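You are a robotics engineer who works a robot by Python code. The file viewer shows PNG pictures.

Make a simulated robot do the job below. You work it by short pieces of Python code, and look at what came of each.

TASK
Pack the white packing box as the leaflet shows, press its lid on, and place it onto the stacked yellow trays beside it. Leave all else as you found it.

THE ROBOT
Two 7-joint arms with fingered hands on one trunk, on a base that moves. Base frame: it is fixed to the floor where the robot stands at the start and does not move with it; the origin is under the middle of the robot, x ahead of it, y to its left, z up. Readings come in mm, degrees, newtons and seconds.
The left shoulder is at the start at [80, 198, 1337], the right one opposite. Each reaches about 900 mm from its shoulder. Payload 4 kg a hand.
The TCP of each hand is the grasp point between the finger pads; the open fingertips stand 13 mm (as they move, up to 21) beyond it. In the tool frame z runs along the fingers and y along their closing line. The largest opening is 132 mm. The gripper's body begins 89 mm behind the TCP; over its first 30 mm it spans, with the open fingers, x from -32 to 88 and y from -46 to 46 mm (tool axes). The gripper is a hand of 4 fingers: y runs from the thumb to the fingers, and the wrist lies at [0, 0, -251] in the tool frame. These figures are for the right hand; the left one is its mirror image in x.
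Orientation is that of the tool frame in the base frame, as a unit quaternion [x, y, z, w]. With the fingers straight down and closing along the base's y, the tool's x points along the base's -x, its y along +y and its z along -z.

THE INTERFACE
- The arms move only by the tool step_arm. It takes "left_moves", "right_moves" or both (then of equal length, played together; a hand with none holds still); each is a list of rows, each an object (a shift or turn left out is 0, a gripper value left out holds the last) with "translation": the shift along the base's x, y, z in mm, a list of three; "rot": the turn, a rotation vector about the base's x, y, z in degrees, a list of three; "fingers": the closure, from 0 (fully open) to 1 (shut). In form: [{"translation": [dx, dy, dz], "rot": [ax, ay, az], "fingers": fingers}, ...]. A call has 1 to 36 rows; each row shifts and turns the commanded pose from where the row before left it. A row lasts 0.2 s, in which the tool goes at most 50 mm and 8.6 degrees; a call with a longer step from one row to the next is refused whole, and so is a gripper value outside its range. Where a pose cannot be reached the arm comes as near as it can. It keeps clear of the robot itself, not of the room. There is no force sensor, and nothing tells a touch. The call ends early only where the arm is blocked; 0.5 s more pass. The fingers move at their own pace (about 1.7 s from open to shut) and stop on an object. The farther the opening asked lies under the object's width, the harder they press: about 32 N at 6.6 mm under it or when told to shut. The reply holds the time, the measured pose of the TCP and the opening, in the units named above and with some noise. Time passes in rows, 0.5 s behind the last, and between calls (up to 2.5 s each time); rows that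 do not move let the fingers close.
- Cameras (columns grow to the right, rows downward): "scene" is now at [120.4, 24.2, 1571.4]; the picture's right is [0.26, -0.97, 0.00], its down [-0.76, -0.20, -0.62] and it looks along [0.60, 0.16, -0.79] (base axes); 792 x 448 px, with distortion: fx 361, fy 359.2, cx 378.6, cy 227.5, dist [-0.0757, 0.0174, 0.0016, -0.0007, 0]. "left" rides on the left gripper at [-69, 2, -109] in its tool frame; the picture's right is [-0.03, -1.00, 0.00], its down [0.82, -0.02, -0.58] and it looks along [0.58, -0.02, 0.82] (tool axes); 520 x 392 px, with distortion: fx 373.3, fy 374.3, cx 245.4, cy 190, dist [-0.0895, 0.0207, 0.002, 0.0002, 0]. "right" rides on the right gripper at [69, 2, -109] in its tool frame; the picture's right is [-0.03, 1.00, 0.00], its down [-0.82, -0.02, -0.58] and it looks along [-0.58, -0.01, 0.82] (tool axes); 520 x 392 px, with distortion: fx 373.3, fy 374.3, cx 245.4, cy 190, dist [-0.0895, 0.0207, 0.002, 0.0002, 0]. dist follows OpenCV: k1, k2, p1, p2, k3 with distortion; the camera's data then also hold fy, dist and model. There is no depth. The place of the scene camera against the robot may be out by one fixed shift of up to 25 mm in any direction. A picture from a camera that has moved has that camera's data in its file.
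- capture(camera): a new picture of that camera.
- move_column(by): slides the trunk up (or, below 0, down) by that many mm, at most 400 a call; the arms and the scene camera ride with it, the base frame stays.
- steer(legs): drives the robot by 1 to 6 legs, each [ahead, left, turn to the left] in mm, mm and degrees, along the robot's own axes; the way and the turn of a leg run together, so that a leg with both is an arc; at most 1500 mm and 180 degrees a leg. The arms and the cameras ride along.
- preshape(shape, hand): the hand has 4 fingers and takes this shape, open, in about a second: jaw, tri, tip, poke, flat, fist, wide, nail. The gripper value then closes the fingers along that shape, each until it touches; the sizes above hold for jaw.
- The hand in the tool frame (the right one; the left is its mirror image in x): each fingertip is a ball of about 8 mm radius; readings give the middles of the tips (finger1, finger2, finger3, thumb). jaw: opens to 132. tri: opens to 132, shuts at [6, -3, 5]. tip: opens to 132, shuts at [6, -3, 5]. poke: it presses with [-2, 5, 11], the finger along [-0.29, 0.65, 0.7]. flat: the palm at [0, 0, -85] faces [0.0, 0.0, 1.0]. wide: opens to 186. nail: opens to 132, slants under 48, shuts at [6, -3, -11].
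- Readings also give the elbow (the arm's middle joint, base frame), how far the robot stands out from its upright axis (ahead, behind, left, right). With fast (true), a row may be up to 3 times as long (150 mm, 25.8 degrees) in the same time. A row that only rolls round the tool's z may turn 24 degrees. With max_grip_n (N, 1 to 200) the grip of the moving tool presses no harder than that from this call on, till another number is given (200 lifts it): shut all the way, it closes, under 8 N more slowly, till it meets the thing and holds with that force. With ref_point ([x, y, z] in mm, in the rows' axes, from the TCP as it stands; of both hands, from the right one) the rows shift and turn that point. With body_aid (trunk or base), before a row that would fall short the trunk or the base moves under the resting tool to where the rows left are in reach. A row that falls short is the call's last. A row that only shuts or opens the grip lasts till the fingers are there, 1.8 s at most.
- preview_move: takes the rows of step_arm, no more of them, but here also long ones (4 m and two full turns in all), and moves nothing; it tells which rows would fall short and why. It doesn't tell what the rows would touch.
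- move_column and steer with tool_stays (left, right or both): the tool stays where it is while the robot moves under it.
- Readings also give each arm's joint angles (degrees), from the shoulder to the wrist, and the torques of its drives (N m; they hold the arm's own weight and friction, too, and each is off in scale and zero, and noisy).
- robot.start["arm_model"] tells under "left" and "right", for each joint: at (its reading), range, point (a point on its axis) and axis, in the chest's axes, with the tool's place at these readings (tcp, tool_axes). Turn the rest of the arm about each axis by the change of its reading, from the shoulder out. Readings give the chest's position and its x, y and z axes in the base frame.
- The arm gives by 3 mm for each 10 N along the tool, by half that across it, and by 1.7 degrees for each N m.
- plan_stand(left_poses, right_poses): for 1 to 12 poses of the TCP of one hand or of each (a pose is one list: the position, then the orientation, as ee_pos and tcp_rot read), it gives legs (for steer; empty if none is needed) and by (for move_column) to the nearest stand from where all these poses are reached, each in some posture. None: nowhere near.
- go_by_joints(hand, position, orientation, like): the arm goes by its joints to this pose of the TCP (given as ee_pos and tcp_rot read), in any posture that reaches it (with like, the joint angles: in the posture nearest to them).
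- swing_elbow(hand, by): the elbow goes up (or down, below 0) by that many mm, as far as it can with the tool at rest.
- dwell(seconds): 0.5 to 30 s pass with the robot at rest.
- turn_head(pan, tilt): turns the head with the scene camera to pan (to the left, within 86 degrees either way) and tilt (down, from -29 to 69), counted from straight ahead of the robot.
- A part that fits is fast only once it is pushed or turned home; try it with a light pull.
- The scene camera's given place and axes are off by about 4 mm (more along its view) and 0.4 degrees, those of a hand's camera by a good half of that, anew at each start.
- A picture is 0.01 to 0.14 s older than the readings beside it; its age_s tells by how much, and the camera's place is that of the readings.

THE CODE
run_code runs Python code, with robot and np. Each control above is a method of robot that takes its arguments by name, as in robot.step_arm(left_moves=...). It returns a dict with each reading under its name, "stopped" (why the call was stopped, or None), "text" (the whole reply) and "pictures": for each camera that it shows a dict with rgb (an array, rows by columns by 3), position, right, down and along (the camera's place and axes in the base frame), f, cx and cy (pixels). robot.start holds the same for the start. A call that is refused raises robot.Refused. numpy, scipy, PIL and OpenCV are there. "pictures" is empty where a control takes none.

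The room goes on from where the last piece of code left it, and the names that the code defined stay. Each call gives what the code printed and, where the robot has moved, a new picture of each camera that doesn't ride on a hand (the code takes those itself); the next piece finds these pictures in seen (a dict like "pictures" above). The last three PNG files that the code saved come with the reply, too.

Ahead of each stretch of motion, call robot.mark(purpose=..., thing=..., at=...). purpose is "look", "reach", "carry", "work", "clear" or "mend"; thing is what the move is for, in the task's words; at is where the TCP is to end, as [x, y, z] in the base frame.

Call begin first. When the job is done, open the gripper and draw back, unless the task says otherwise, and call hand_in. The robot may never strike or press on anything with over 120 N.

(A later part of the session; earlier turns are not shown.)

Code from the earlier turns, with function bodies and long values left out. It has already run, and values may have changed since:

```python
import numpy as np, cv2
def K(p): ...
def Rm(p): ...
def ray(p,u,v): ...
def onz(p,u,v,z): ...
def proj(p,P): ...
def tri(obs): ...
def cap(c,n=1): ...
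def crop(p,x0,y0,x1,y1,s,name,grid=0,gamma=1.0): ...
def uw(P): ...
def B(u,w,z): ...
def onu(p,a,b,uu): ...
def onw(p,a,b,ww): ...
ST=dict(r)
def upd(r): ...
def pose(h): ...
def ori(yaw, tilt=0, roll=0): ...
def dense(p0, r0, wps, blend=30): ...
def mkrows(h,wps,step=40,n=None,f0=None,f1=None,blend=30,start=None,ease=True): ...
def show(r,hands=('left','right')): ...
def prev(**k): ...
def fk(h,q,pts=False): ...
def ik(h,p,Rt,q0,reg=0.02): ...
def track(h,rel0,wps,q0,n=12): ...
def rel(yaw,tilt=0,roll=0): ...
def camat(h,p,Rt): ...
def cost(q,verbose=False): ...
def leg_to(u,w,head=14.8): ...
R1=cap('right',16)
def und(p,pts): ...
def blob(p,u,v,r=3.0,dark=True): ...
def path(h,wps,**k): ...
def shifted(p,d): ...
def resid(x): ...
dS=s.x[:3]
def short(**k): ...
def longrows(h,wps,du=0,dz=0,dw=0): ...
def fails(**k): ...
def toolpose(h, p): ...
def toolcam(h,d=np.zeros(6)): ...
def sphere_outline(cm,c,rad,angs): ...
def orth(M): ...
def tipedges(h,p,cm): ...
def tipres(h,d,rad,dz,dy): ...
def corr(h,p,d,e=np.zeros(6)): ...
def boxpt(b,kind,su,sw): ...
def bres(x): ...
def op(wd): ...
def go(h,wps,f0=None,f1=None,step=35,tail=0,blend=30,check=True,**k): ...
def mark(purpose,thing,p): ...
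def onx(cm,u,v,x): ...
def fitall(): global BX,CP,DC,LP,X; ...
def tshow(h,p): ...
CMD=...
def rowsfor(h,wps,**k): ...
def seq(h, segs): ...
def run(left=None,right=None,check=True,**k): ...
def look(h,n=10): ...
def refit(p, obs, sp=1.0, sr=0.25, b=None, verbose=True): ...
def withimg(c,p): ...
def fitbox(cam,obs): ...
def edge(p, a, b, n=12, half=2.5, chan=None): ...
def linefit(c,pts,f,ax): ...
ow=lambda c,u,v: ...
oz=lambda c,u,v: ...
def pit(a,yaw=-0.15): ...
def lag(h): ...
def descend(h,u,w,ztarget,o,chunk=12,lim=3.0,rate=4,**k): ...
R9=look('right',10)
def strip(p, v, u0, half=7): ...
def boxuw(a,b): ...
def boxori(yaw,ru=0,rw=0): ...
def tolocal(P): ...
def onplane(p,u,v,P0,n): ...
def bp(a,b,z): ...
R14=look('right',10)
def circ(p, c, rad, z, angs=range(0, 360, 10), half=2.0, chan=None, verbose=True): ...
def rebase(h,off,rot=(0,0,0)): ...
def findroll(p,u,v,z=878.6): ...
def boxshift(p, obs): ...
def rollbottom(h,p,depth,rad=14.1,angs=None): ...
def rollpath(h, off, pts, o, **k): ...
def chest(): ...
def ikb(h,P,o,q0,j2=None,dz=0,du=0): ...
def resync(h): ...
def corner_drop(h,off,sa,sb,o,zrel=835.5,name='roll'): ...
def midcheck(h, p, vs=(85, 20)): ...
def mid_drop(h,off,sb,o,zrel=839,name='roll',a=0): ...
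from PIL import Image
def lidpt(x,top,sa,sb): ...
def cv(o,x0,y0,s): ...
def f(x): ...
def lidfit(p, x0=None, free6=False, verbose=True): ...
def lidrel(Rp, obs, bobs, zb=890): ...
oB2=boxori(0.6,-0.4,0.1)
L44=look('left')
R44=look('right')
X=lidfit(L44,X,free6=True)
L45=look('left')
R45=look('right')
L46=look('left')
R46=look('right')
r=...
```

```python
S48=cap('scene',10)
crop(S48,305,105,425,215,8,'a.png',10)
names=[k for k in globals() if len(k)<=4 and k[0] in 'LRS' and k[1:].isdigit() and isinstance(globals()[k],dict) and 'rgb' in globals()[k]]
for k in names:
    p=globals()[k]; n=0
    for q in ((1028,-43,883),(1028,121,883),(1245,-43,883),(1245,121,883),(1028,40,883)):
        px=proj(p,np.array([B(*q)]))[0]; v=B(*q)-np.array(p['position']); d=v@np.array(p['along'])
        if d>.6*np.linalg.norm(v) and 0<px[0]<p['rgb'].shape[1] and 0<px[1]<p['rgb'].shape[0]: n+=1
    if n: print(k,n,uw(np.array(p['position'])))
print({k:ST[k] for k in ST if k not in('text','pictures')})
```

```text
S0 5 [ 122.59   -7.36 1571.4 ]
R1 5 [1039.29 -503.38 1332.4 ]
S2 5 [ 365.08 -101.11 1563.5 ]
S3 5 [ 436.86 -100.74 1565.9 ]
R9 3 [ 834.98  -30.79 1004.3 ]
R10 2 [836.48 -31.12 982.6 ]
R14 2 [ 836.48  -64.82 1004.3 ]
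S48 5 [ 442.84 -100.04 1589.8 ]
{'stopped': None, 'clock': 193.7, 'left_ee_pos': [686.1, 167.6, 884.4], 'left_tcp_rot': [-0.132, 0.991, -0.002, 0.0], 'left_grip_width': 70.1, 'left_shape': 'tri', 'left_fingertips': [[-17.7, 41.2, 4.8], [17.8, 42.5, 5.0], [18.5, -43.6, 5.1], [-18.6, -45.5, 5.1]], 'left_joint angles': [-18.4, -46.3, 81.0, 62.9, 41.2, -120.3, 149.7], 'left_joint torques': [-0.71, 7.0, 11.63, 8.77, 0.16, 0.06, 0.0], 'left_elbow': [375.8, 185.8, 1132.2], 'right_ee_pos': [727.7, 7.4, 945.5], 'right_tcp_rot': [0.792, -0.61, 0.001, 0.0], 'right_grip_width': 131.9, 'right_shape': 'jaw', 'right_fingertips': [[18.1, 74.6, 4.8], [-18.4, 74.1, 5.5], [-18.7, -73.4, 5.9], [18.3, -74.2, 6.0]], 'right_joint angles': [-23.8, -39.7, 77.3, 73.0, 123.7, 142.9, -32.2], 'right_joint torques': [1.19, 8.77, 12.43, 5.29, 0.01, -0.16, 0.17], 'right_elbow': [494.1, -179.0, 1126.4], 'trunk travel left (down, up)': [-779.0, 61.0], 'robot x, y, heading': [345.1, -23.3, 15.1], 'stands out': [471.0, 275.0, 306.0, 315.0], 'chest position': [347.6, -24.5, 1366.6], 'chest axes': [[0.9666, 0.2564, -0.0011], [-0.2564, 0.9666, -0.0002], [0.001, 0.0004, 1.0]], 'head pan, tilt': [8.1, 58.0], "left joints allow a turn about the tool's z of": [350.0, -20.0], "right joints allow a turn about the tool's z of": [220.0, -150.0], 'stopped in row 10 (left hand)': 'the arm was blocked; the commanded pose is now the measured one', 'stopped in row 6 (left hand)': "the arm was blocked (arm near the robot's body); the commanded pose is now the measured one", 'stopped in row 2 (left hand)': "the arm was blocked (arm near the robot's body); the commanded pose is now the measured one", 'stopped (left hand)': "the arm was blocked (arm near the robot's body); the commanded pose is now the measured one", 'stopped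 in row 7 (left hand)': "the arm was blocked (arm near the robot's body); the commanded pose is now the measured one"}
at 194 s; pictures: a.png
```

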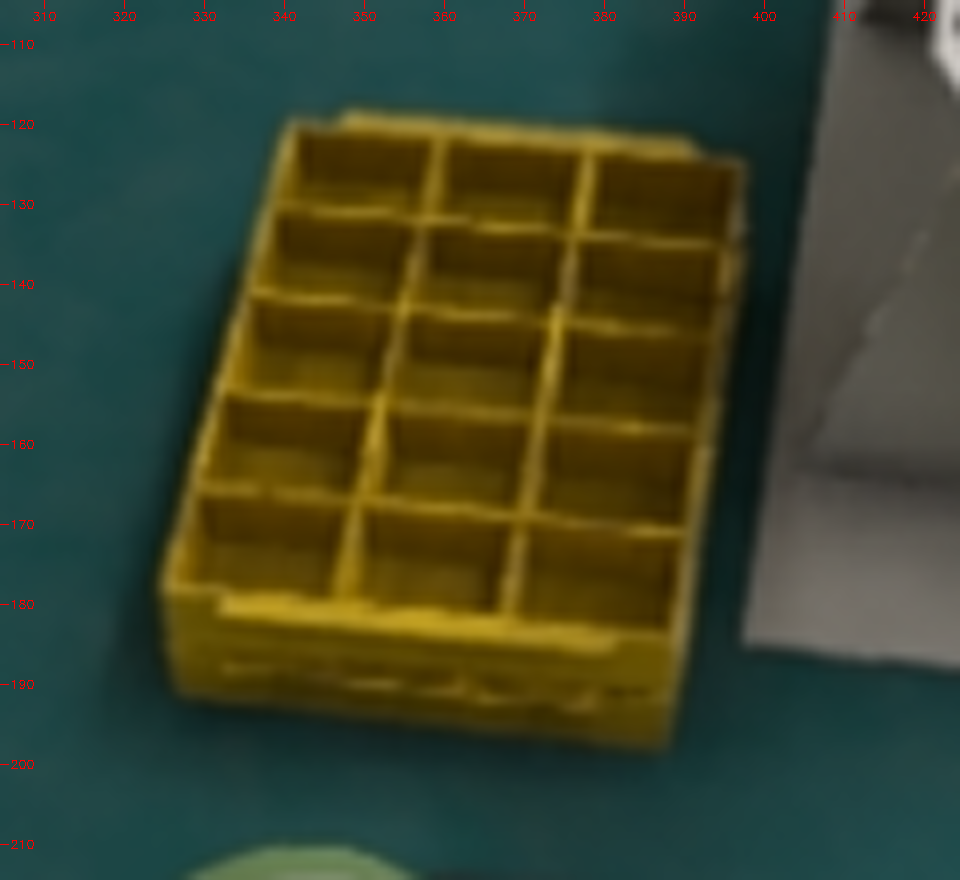

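```python
crop(R9,0,0,520,392,2,'a.png',20)
px=proj(R1,np.array([B(1135,39,883)]))[0].astype(int); print(px)
crop(R1,max(0,px[0]-90),max(0,px[1]-70),min(520,px[0]+90),min(392,px[1]+70),6,'b.png',10)
crop(R14,0,0,520,392,2,'c.png',20)
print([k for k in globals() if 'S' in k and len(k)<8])
```

```text
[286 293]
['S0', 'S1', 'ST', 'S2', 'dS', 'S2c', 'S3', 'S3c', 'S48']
at 194 s; pictures: a.png, b.png, c.png
```

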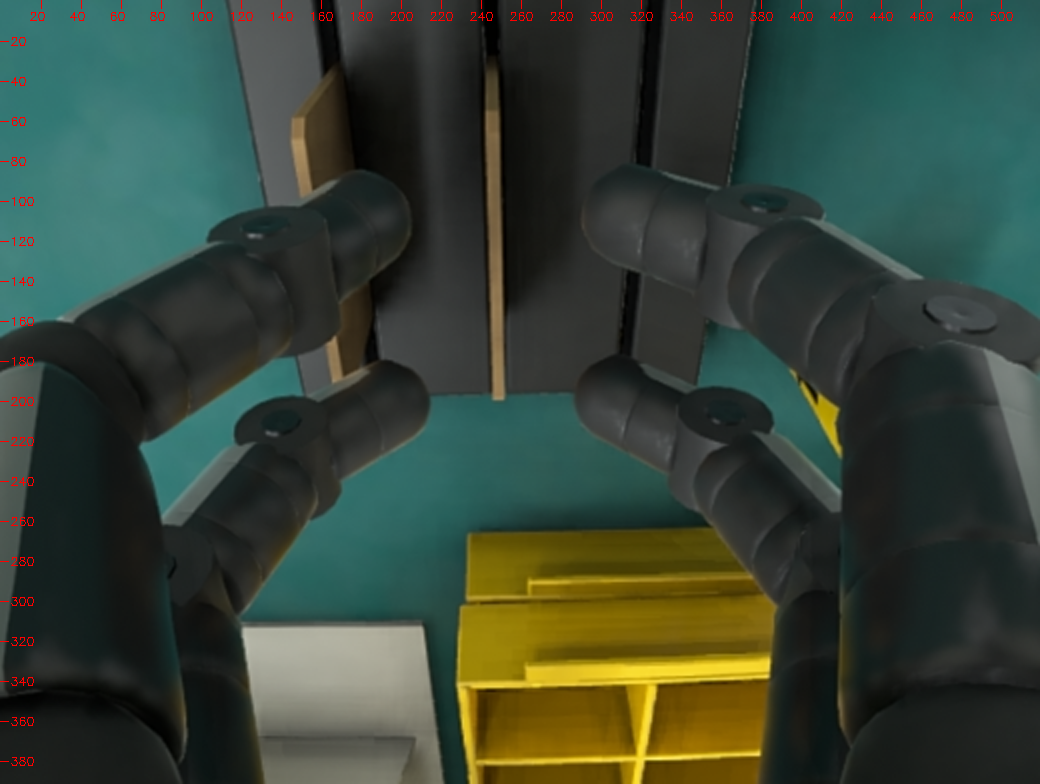

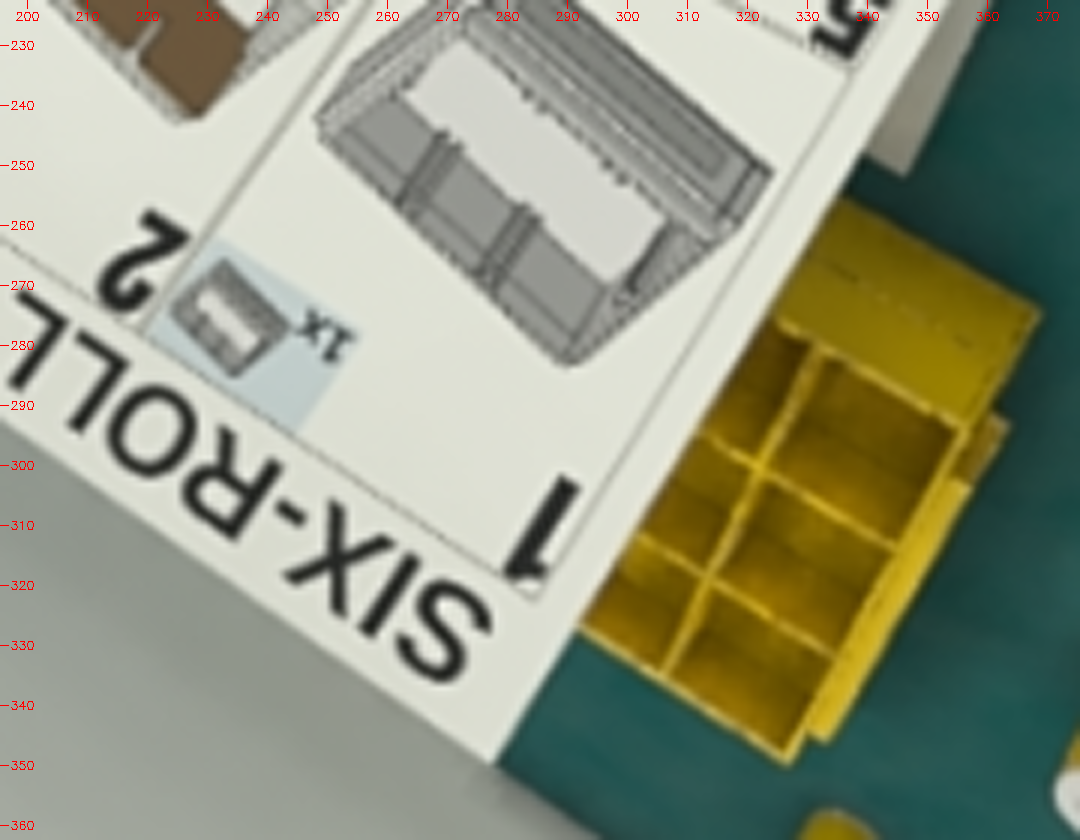

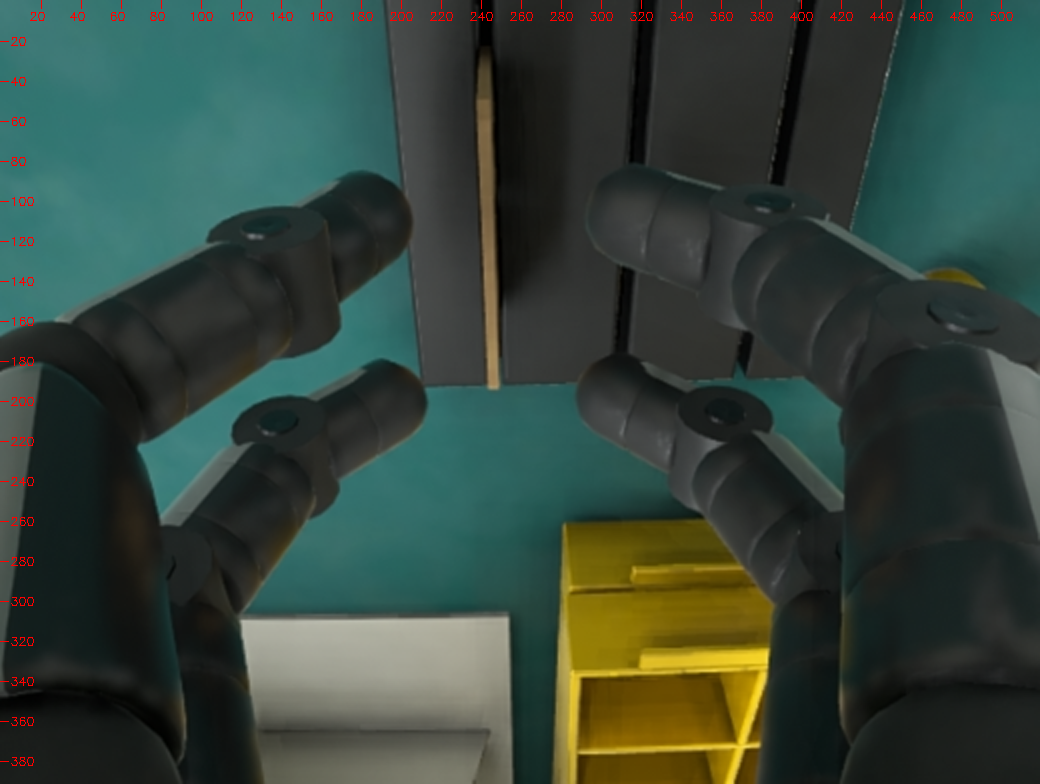

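```python
print(dS)
f9=uw(onz(R9,233,266.5,821.6)); f14=uw(onz(R14,280.5,261.5,821.6)); print(f9,f14)
print(uw(onu(R9,228,341,f9[0])),uw(onu(R14,284,334.5,f14[0])))
for zt in (880,883,886):
    print(zt,uw(onz(R9,319,379,zt)),uw(onz(R14,368,372,zt)))
Sx=dict(S48)
for nm,(x,y),z in (('foot NR',(668,750),821.6),('foot NL',(176,697),821.6),('NL',(160,585),884),('NR',(692,636),884),('FL',(288,120),884),('FR',(748,158),884)):
    print(nm,uw(onz(Sx,x/8+304.5,y/8+104.5,z)))
```

```text
[ 5.34 -2.52 13.57]
[1030.24  -43.61  821.6 ] [1027.54  -44.85  821.6 ]
[1030.24  -45.03  880.07] [1027.54  -47.09  879.08]
880 [1076.5    12.69  880.  ] [1071.08    9.37  880.  ]
883 [1070.67   11.64  883.  ] [1065.41    7.58  883.  ]
886 [1064.85   10.59  886.  ] [1059.75    5.79  886.  ]
foot NR [1011.51  -43.71  821.6 ]
foot NL [1010.34  122.37  821.6 ]
NL [1007.49  119.21  884.  ]
NR [1010.52  -50.02  884.  ]
FL [1226.51  122.45  884.  ]
FR [1229.82  -42.94  884.  ]
at 194 s; pictures: none, as the robot has not moved
```

```python
oT=ori(0)
for du in (100,120,140,160,180):
    print(du,fails(left_moves=longrows('left',[((1137,38,945),oT),((1137,38,900),oT)],du)))
print(robot.plan_stand(left_poses=[list(map(float,B(1137,38,z)))+list(map(float,oT.as_quat())) for z in (945,900)]))
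```

```text
100 1, 2 the arm is stretched 5.0
120 ok
140 ok
160 ok
180 ok
{'stopped': None, 'text': 'legs: [[225.0, 0.0, 0.0]]\nby: -100.0', 'legs': [[225.0, 0.0, 0.0]], 'by': -100.0, 'pictures': {}}
at 194 s; pictures: scene
```

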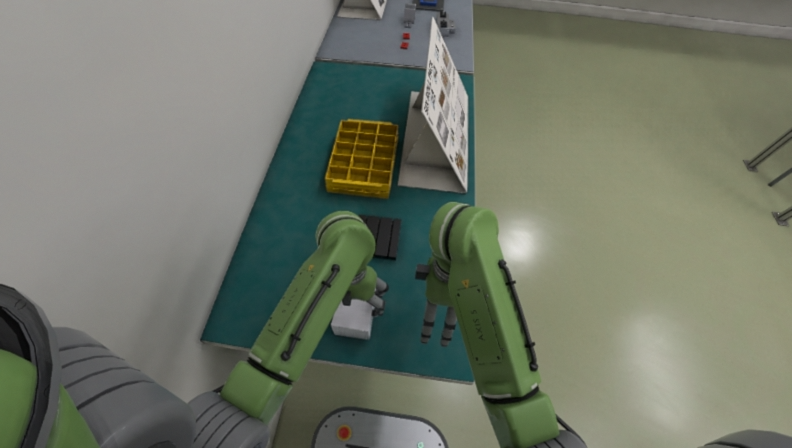

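```python
mark('reach','packed white box',bp(2.5,1.2,848))
rows=seq('left',[dict(wps=[(bp(7.8,1.2,878.5),oB2)],n=2,ease=False),[{'fingers':op(92)}],dict(wps=[(bp(2.5,1.2,848),oB2)],n=4)])
r=run(left=rows)
L49=look('left'); R49=look('right')
crop(R49,160,185,370,372,5,'b.png',10)
Image.fromarray(cv2.resize(L49['rgb'],None,fx=2,fy=2,interpolation=cv2.INTER_CUBIC)).save('a.png')
```

```text
t 196.4 rows 7 stopped None
left cmd [701.34 -15.58 848.  ] meas-cmd [-1.3   1.18 -2.2 ] rot [ 0.06 -0.06 -0.01] grip 89.3 J [-18.8, -44.2, 75.4, 61.5, 37.4, -113.2, 146.3]
   tips [[-17.7, 53.6, 5.3], [18.7, 54.3, 5.0], [18.7, -54.1, 3.8], [-18.9, -53.7, 5.3]] torq [-0.73, 5.38, 10.12, 8.57, 0.1, -0.01, 0.03]
left cam-cmd [-0.54  1.75 -1.67] [ 0.19 -0.   -0.09]
right cam-cmd [-0.03 -0.48 -0.91] [ 0.08  0.07 -0.04]
at 196 s; pictures: scene, b.png, a.png
```

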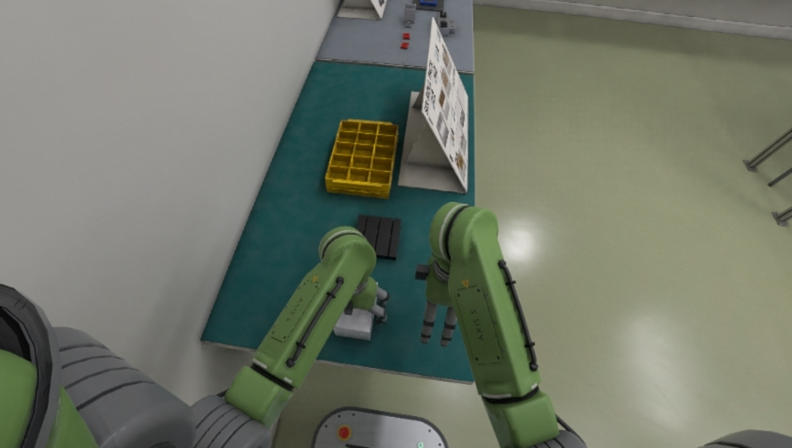

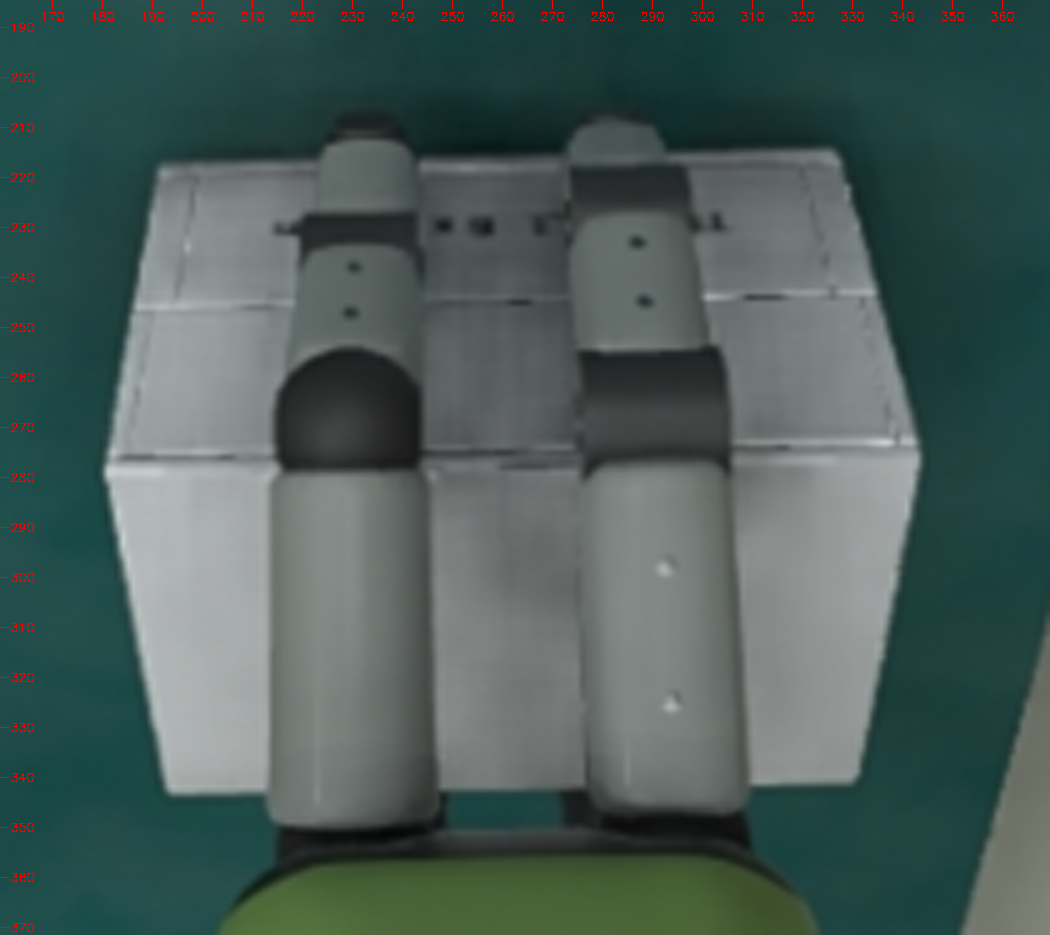

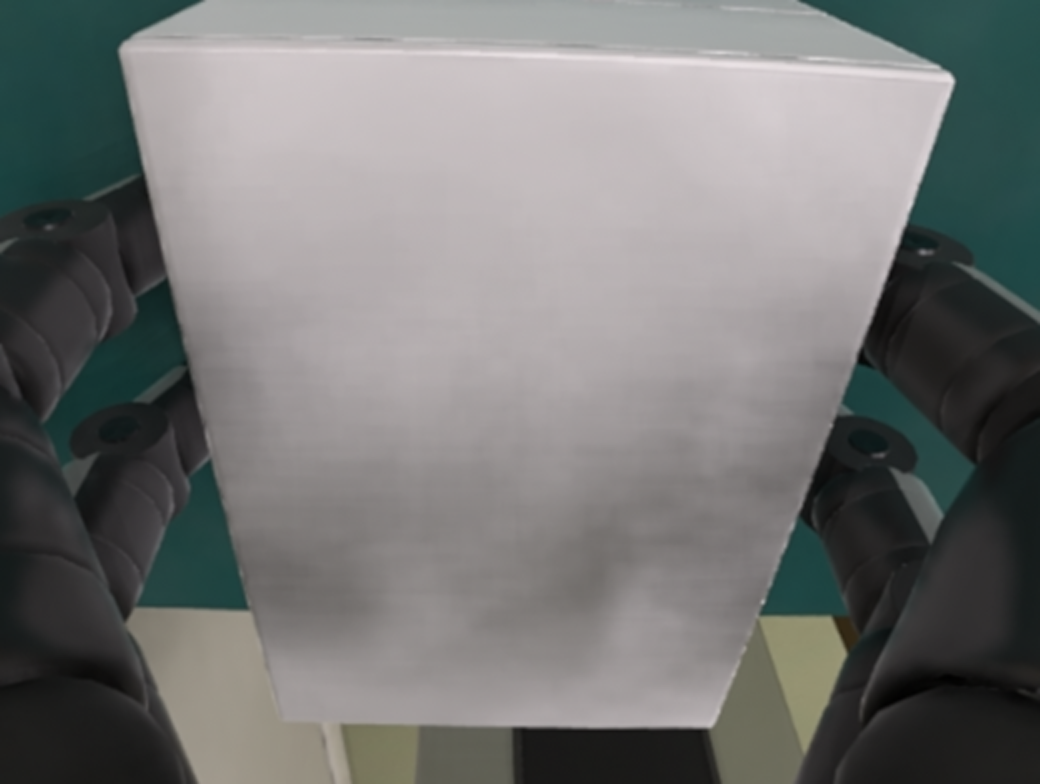

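```python
mark('carry','packed white box',(1139,40,906))
c=uw(CMD['left'][0])
rows=seq('left',[[{'fingers':op(66)},{'translation':[0,0,0]}],dict(wps=[((c[0]+2,c[1],890),oB2),((790,10,940),oB2)],step=22)])
r=run(left=rows,max_grip_n=30)
L50=look('left'); R50=look('right')
X50=lidfit(L50,[2,-1.7,-37,0,0,0],free6=True)
Image.fromarray(cv2.resize(R50['rgb'],None,fx=2,fy=2,interpolation=cv2.INTER_CUBIC)).save('b.png')
Image.fromarray(cv2.resize(L50['rgb'],None,fx=2,fy=2,interpolation=cv2.INTER_CUBIC)).save('a.png')
```

```text
t 199.6 rows 11 stopped None
left cmd [790.  10. 940.] meas-cmd [ 0.36  0.35 -0.3 ] rot [ 0.09  0.17 -0.24] grip 70.3 J [-11.1, -28.1, 85.4, 45.8, 47.0, -129.6, 148.2]
   tips [[-18.5, 43.2, 4.7], [17.8, 42.5, 5.2], [17.8, -43.9, 4.7], [-17.8, -43.9, 4.7]] torq [-0.89, 9.82, 13.03, 8.8, 0.13, 0.01, 0.06]
left cam-cmd [-0.79  0.12 -1.49] [ 0.06  0.14 -0.22]
right cam-cmd [ 0.29 -0.38 -1.12] [ 0.08  0.08 -0.04]
lid in tool [  2.26  -0.72 -37.4    0.13   0.33  -0.02] median res px 0.31084344861533864
at 200 s; pictures: scene, b.png, a.png
```

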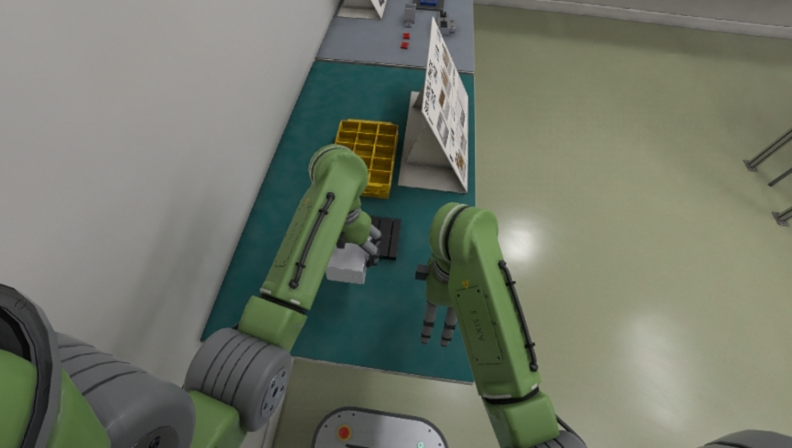

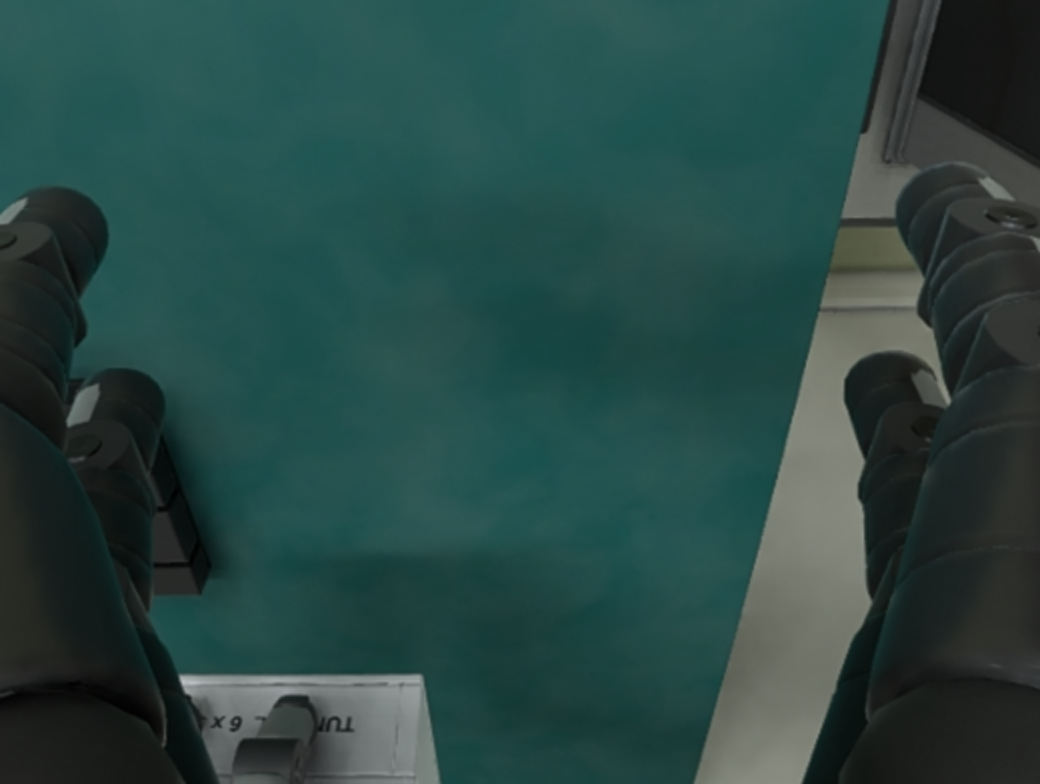

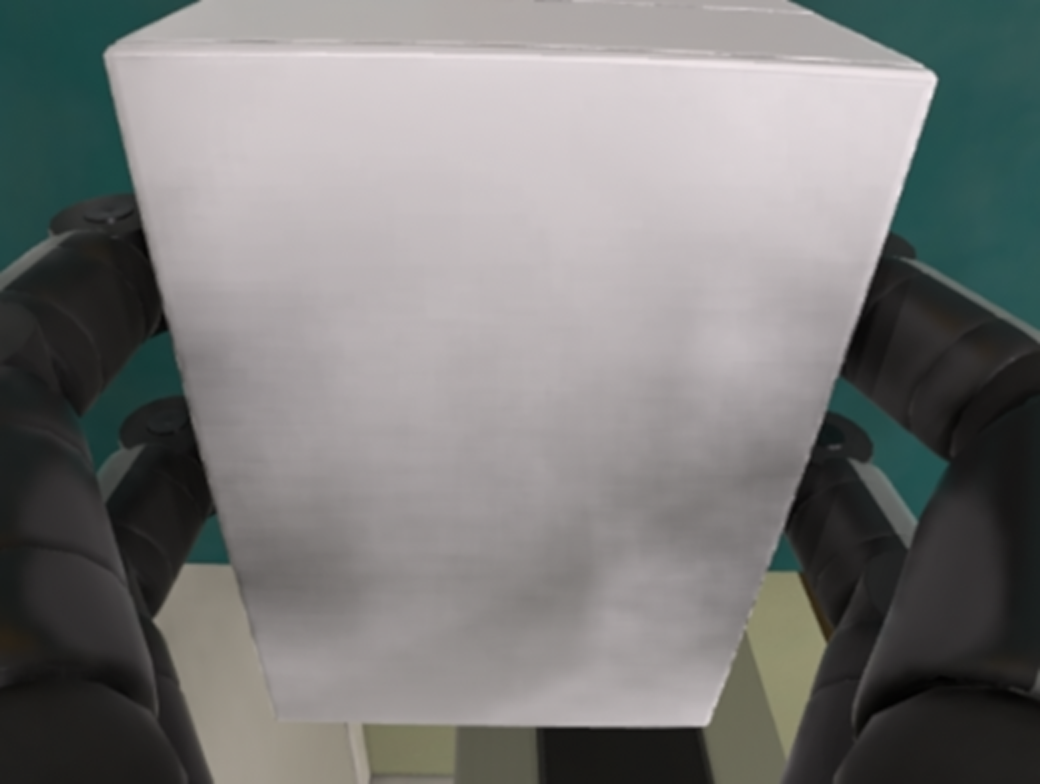

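```python
r=upd(robot.steer(legs=[[170,0,0]])); print(r['stopped'],r['clock'],ST['robot x, y, heading'],ST['chest position'])
resync('left'); resync('right'); print(uw(CMD['left'][0]),uw(np.degrees((CMD['left'][1]*ori(0).inv()).as_rotvec())),uw(CMD['right'][0]),ST['left_grip_width'])
L51=look('left'); R51=look('right'); S51=cap('scene',10)
Image.fromarray(cv2.resize(R51['rgb'],None,fx=2,fy=2,interpolation=cv2.INTER_CUBIC)).save('b.png')
crop(S51,260,110,480,330,4,'a.png',10)
```

```text
None 201.8 [516.2, 18.6, 14.9] [519.9, 21.7, 1364.5]
[966.24   9.3  937.93] [-0.3   0.14  0.25] [ 880.39 -179.19  944.89] 70.3
left cam-cmd [-1.08  0.2   0.03] [ 0.03 -0.02 -0.01]
right cam-cmd [ 0.24  0.29 -0.61] [-0.01 -0.01  0.03]
at 202 s; pictures: scene, b.png, a.png
```

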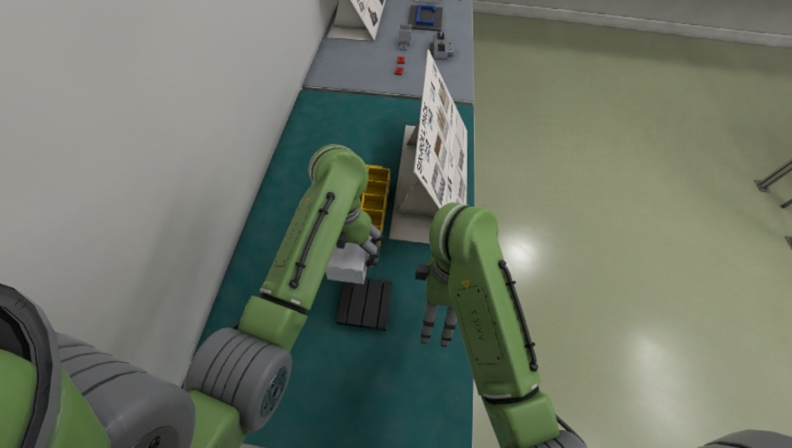

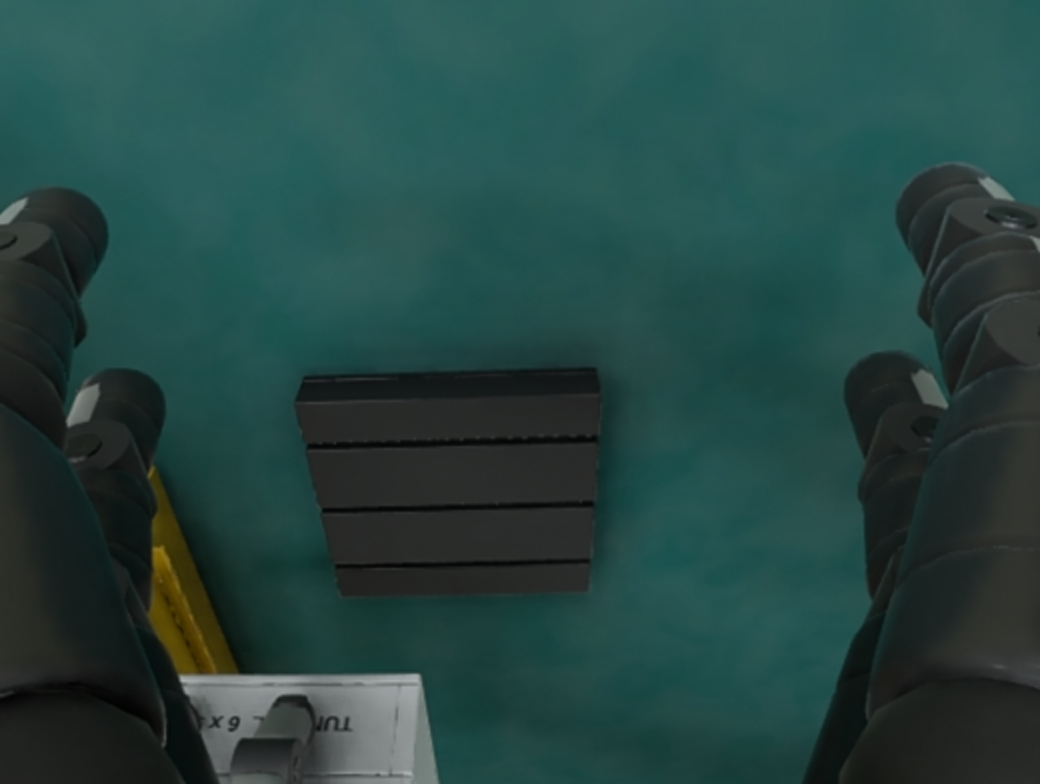

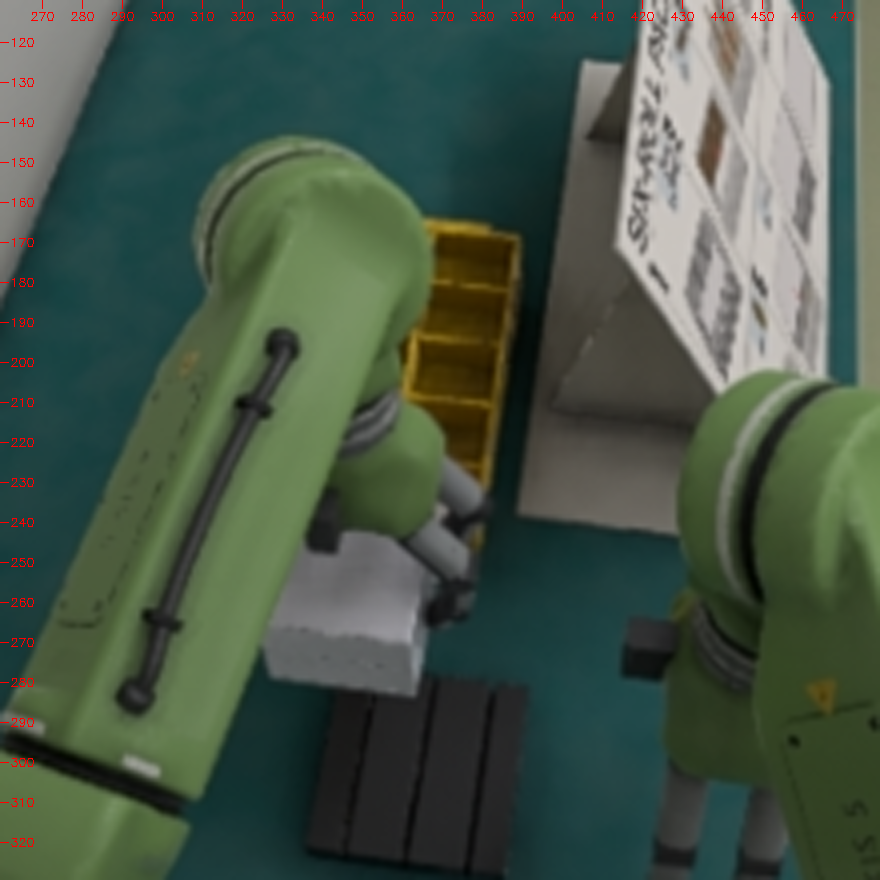

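```python
def sc(p):
    q=dict(p); q['position']=np.array(p['position'])+dS; return q
print('FR before',uw(onz(sc(S48),748/8+304.5,158/8+104.5,880)),'now',uw(onz(sc(S51),521/4+259.5,234/4+109.5,880)))
print('corners',[uw(onz(sc(S48),x/8+304.5,y/8+104.5,880)) for x,y in ((160,585),(692,636),(288,120),(748,158))])
print('rack',uw(onz(R51,150.5,188,821.6)),uw(onz(R51,299,183.5,821.6)),'tray foot',uw(onz(R51,77,232,821.6)),uw(onz(R51,119,335,821.6)))
oT=ori(-1,0,0)
rows=seq('left',[dict(wps=[((1139,38.5,938),oT),((1139,38.5,913),oT)],step=24)])
for r_ in rows: print(np.round(uw(np.array(r_['translation'])),1))
print(short(left_moves=rows))
```

```text
FR before [1253.93  -45.32  880.  ] now [1257.48  -43.81  880.  ]
corners [array([1026.06,  120.86,  880.  ]), array([1029.17,  -52.58,  880.  ]), array([1250.53,  124.19,  880.  ]), array([1253.93,  -45.32,  880.  ])]
rack [956.72 -85.37 821.6 ] [844.45 -85.91 821.6 ] tray foot [1027.48  -42.72  821.6 ] [1026.71  104.91  821.6 ]
[7.5 1.3 0. ]
[16.1  2.7  0. ]
[21.5  3.6  0. ]
[21.5  3.6  0. ]
[21.5  3.6  0. ]
[21.5  3.6  0. ]
[21.5  3.6  0. ]
[21.5  3.6  0. ]
[17.8  3.  -3.7]
[  2.6   0.4 -13.7]
[ 0.   0.  -7.6]
every row is in reach
at 202 s; pictures: scene
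```

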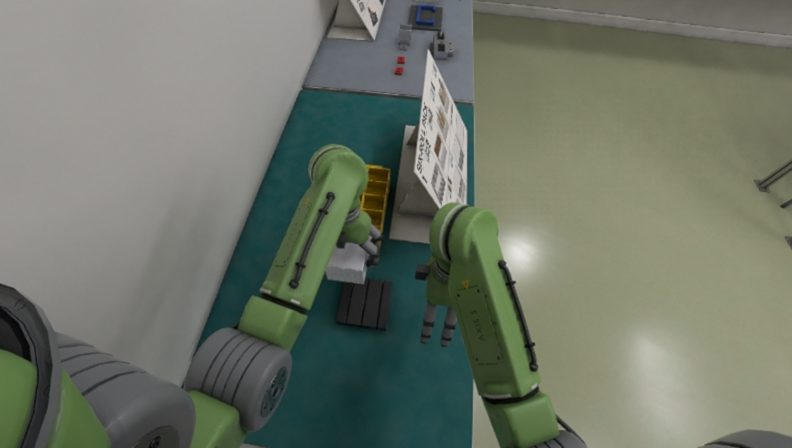

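```python
oT=ori(0.3,0,0)
mark('carry','packed white box',(1142.5,38.5,905))
r=run(left=seq('left',[dict(wps=[((1142.5,38.5,938),oT),((1142.5,38.5,914),oT)],step=24)]))
L52=look('left'); S52=cap('scene',10)
Image.fromarray(cv2.resize(L52['rgb'],None,fx=2,fy=2,interpolation=cv2.INTER_CUBIC)).save('b.png')
crop(S52,290,130,430,270,6,'a.png',10)
```

```text
t 204.4 rows 11 stopped None
left cmd [1142.5   38.5  914. ] meas-cmd [-0.45  0.88  0.6 ] rot [-0.23  0.03 -0.15] grip 70.3 J [-4.6, 28.9, 42.4, 20.2, 36.5, -111.5, 131.2]
   tips [[-18.5, 43.2, 4.7], [17.8, 42.5, 5.2], [17.8, -43.9, 4.7], [-17.8, -43.9, 4.7]] torq [-1.43, 20.11, 13.59, 9.28, 0.17, 0.11, -0.02]
left cam-cmd [-0.3  -0.25  1.36] [-0.2   0.13 -0.15]
at 204 s; pictures: scene, b.png, a.png
```

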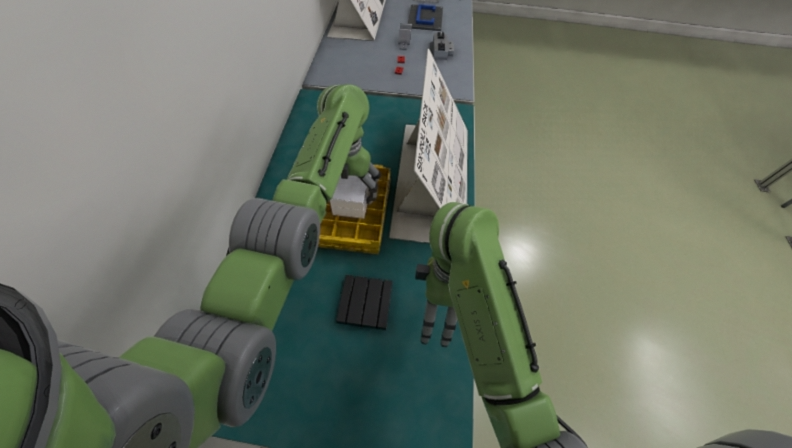

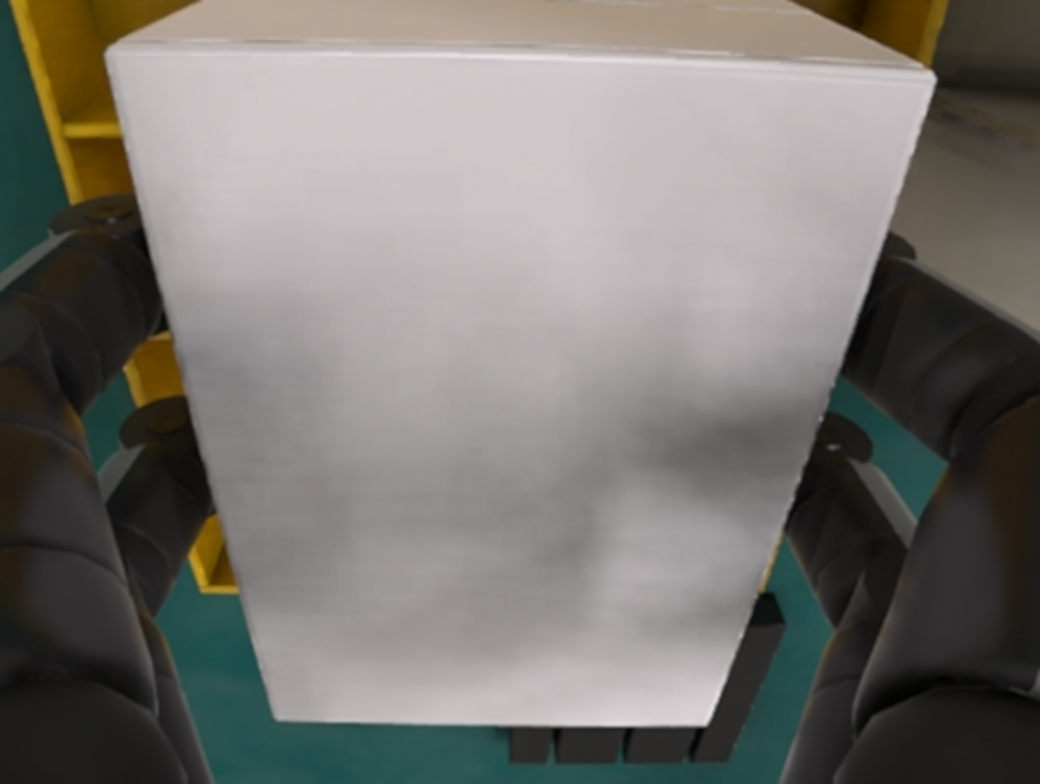

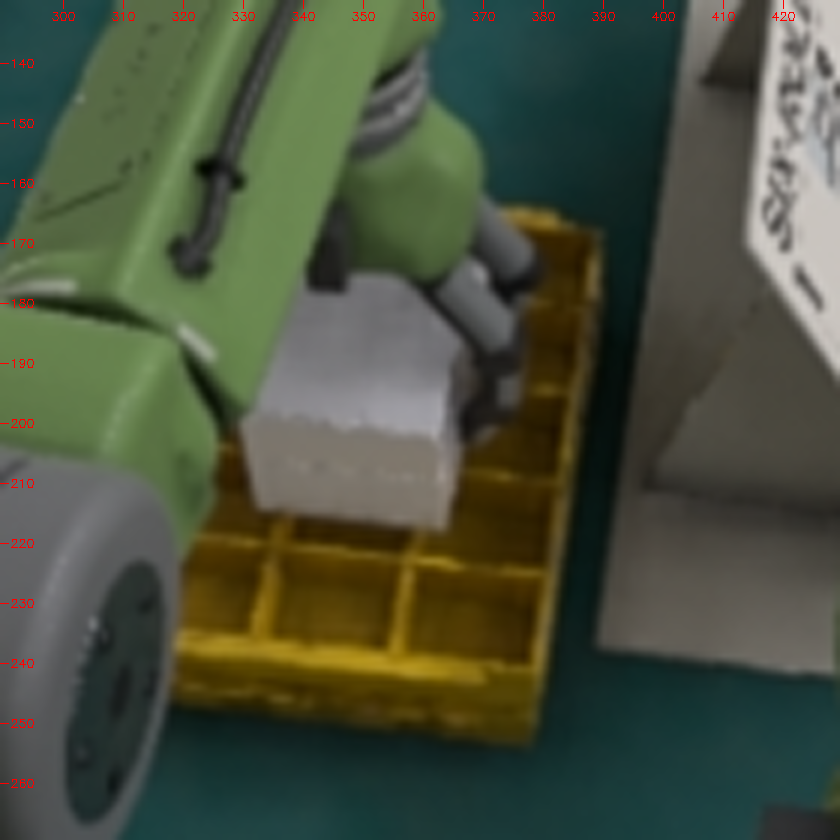

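```python
for z in (877,880,883):
    print(z,[uw(onz(L52,x/2-.5,y/2-.5,z))[:2] for x,y in ((199,593),(13,3),(951,3),(765,591),(65,131),(135,335))])
```

```text
877 [array([1024.75,  124.6 ]), array([1187.6 ,  127.71]), array([1192.6 ,  -42.53]), array([1030.7 ,  -46.83]), array([1163.97,  124.23]), array([1116.62,  121.05])]
880 [array([1028.58,  122.87]), array([1188.03,  125.92]), array([1192.93,  -40.77]), array([1034.4 ,  -44.98]), array([1164.89,  122.51]), array([1118.53,  119.39])]
883 [array([1032.4 ,  121.15]), array([1188.46,  124.13]), array([1193.25,  -39.02]), array([1038.1 ,  -43.14]), array([1165.82,  120.79]), array([1120.45,  117.74])]
at 204 s; pictures: none, as the robot has not moved
```

```python
oT=ori(1.0,0,0)
r=run(left=seq('left',[dict(wps=[((1143.5,41,909),oT),((1143.5,41,902.5),oT)],n=4)]))
L53=look('left'); S53=cap('scene',10)
X53=lidfit(L53,X50,free6=True)
print([uw(onz(L53,x/2-.5,y/2-.5,880))[:2] for x,y in ((199,593),)])
Image.fromarray(cv2.resize(L53['rgb'],None,fx=2,fy=2,interpolation=cv2.INTER_CUBIC)).save('b.png')
crop(S53,290,130,430,270,6,'a.png',10)
```

```text
t 205.7 rows 4 stopped None
left cmd [1143.5   41.   902.5] meas-cmd [ 0.38 -0.97  3.5 ] rot [ 0.07 -0.35 -0.06] grip 70.0 J [-4.5, 29.8, 40.3, 20.0, 35.1, -109.2, 130.8]
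   tips [[-18.5, 43.2, 4.7], [17.8, 42.5, 5.2], [17.8, -43.9, 4.7], [-19.1, -44.0, 4.8]] torq [-1.24, 17.26, 9.47, 6.46, 0.28, 0.07, 0.06]
left cam-cmd [-0.7   1.76  4.51] [-0.05 -0.24  0.06]
lid in tool [  1.86  -0.62 -37.69   0.2    0.69  -0.13] median res px 0.2781963376376248
[array([1043.3 ,  117.53])]
at 206 s; pictures: scene, b.png, a.png
```

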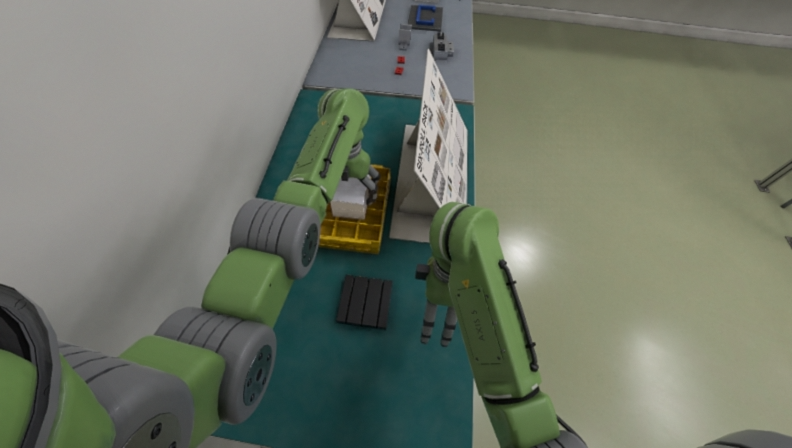

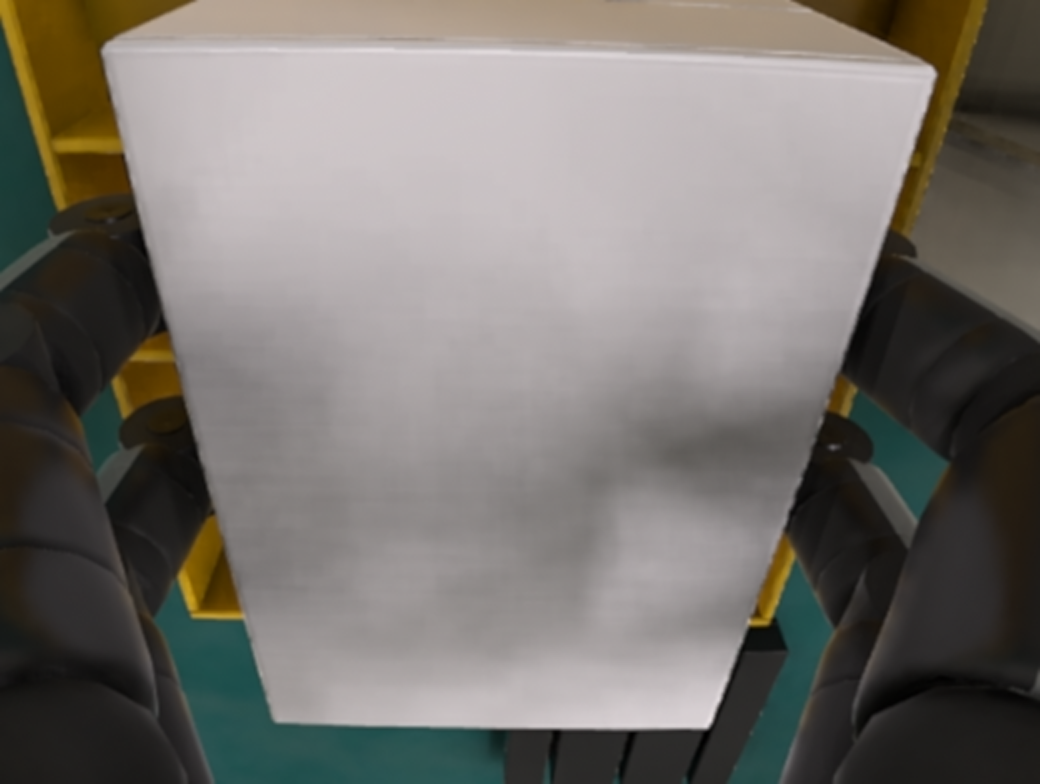

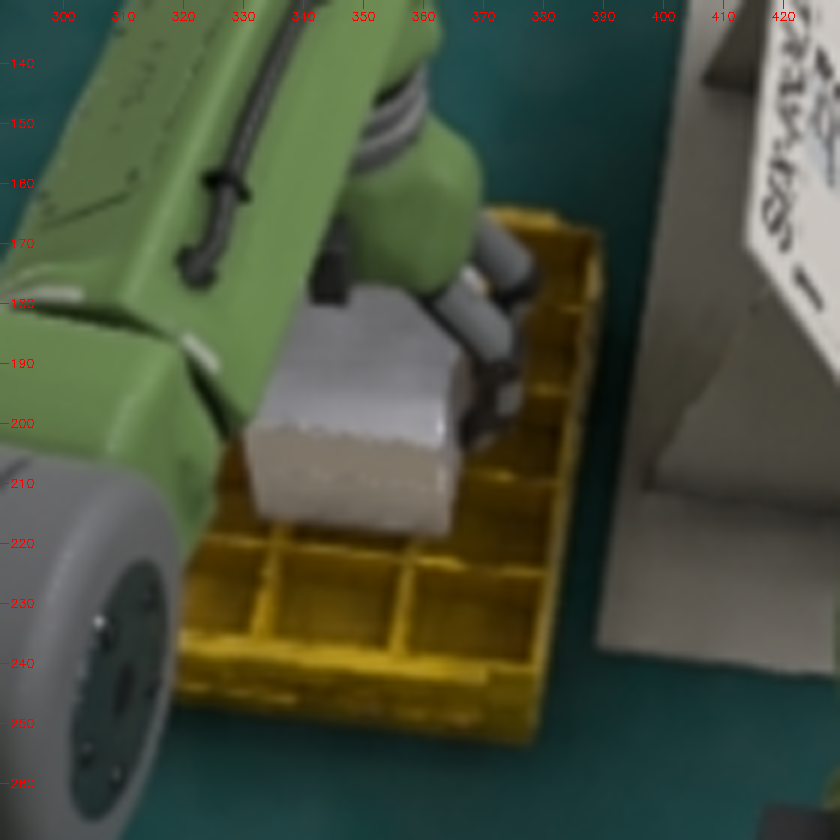

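```python
mark('clear','packed white box',(1030,140,1000))
rows=seq('left',[[{'translation':[0,0,2.5]},{'fingers':op(112)}]])
c=uw(CMD['left'][0])
rows+=rowsfor('left',[((c[0],c[1],985),oT),((1030,140,1000),oT)],start=(CMD['left'][0]+[0,0,2.5],CMD['left'][1]),step=26,f0=op(112),f1=0.0)
for r_ in rows: print(np.round(uw(np.array(r_.get('translation',[0,0,0]))),1),r_.get('fingers'))
r=run(left=rows)
S54=cap('scene',10); crop(S54,290,130,430,270,6,'a.png',10)
```

```text
[0.  0.  2.5] None
[0. 0. 0.] 0.1515151515151515
[0.  0.  8.8] 0.13183785911058638
[ 0.   0.  18.9] 0.11216056670602123
[-0.   0.  25.1] 0.0924832743014561
[-4.8  4.2 19.3] 0.07280598189689097
[-12.7  11.1   9.8] 0.053128689492325826
[-18.6  16.2   2.8] 0.03345139708776071
[-18.9  16.4   2.5] 0.013774104683195565
[-18.9  16.4   2.5] 0.0
[-18.9  16.4   2.5] 0.0
[-14.1  12.3   1.9] 0.0
[-6.6  5.8  0.9] 0.0
t 210.1 rows 13 stopped None
left cmd [1030.  140. 1000.] meas-cmd [-1.76  1.43 -0.2 ] rot [ 0.09 -0.24 -0.06] grip 131.3 J [7.2, -9.4, 86.4, 30.9, 52.1, -137.5, 136.1]
   tips [[-17.7, 73.9, 4.7], [18.2, 73.1, 5.0], [18.5, -73.7, 5.0], [-17.4, -74.3, 5.0]] torq [-1.54, 12.99, 12.65, 8.34, 0.06, -0.05, 0.05]
at 210 s; pictures: scene, a.png
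```

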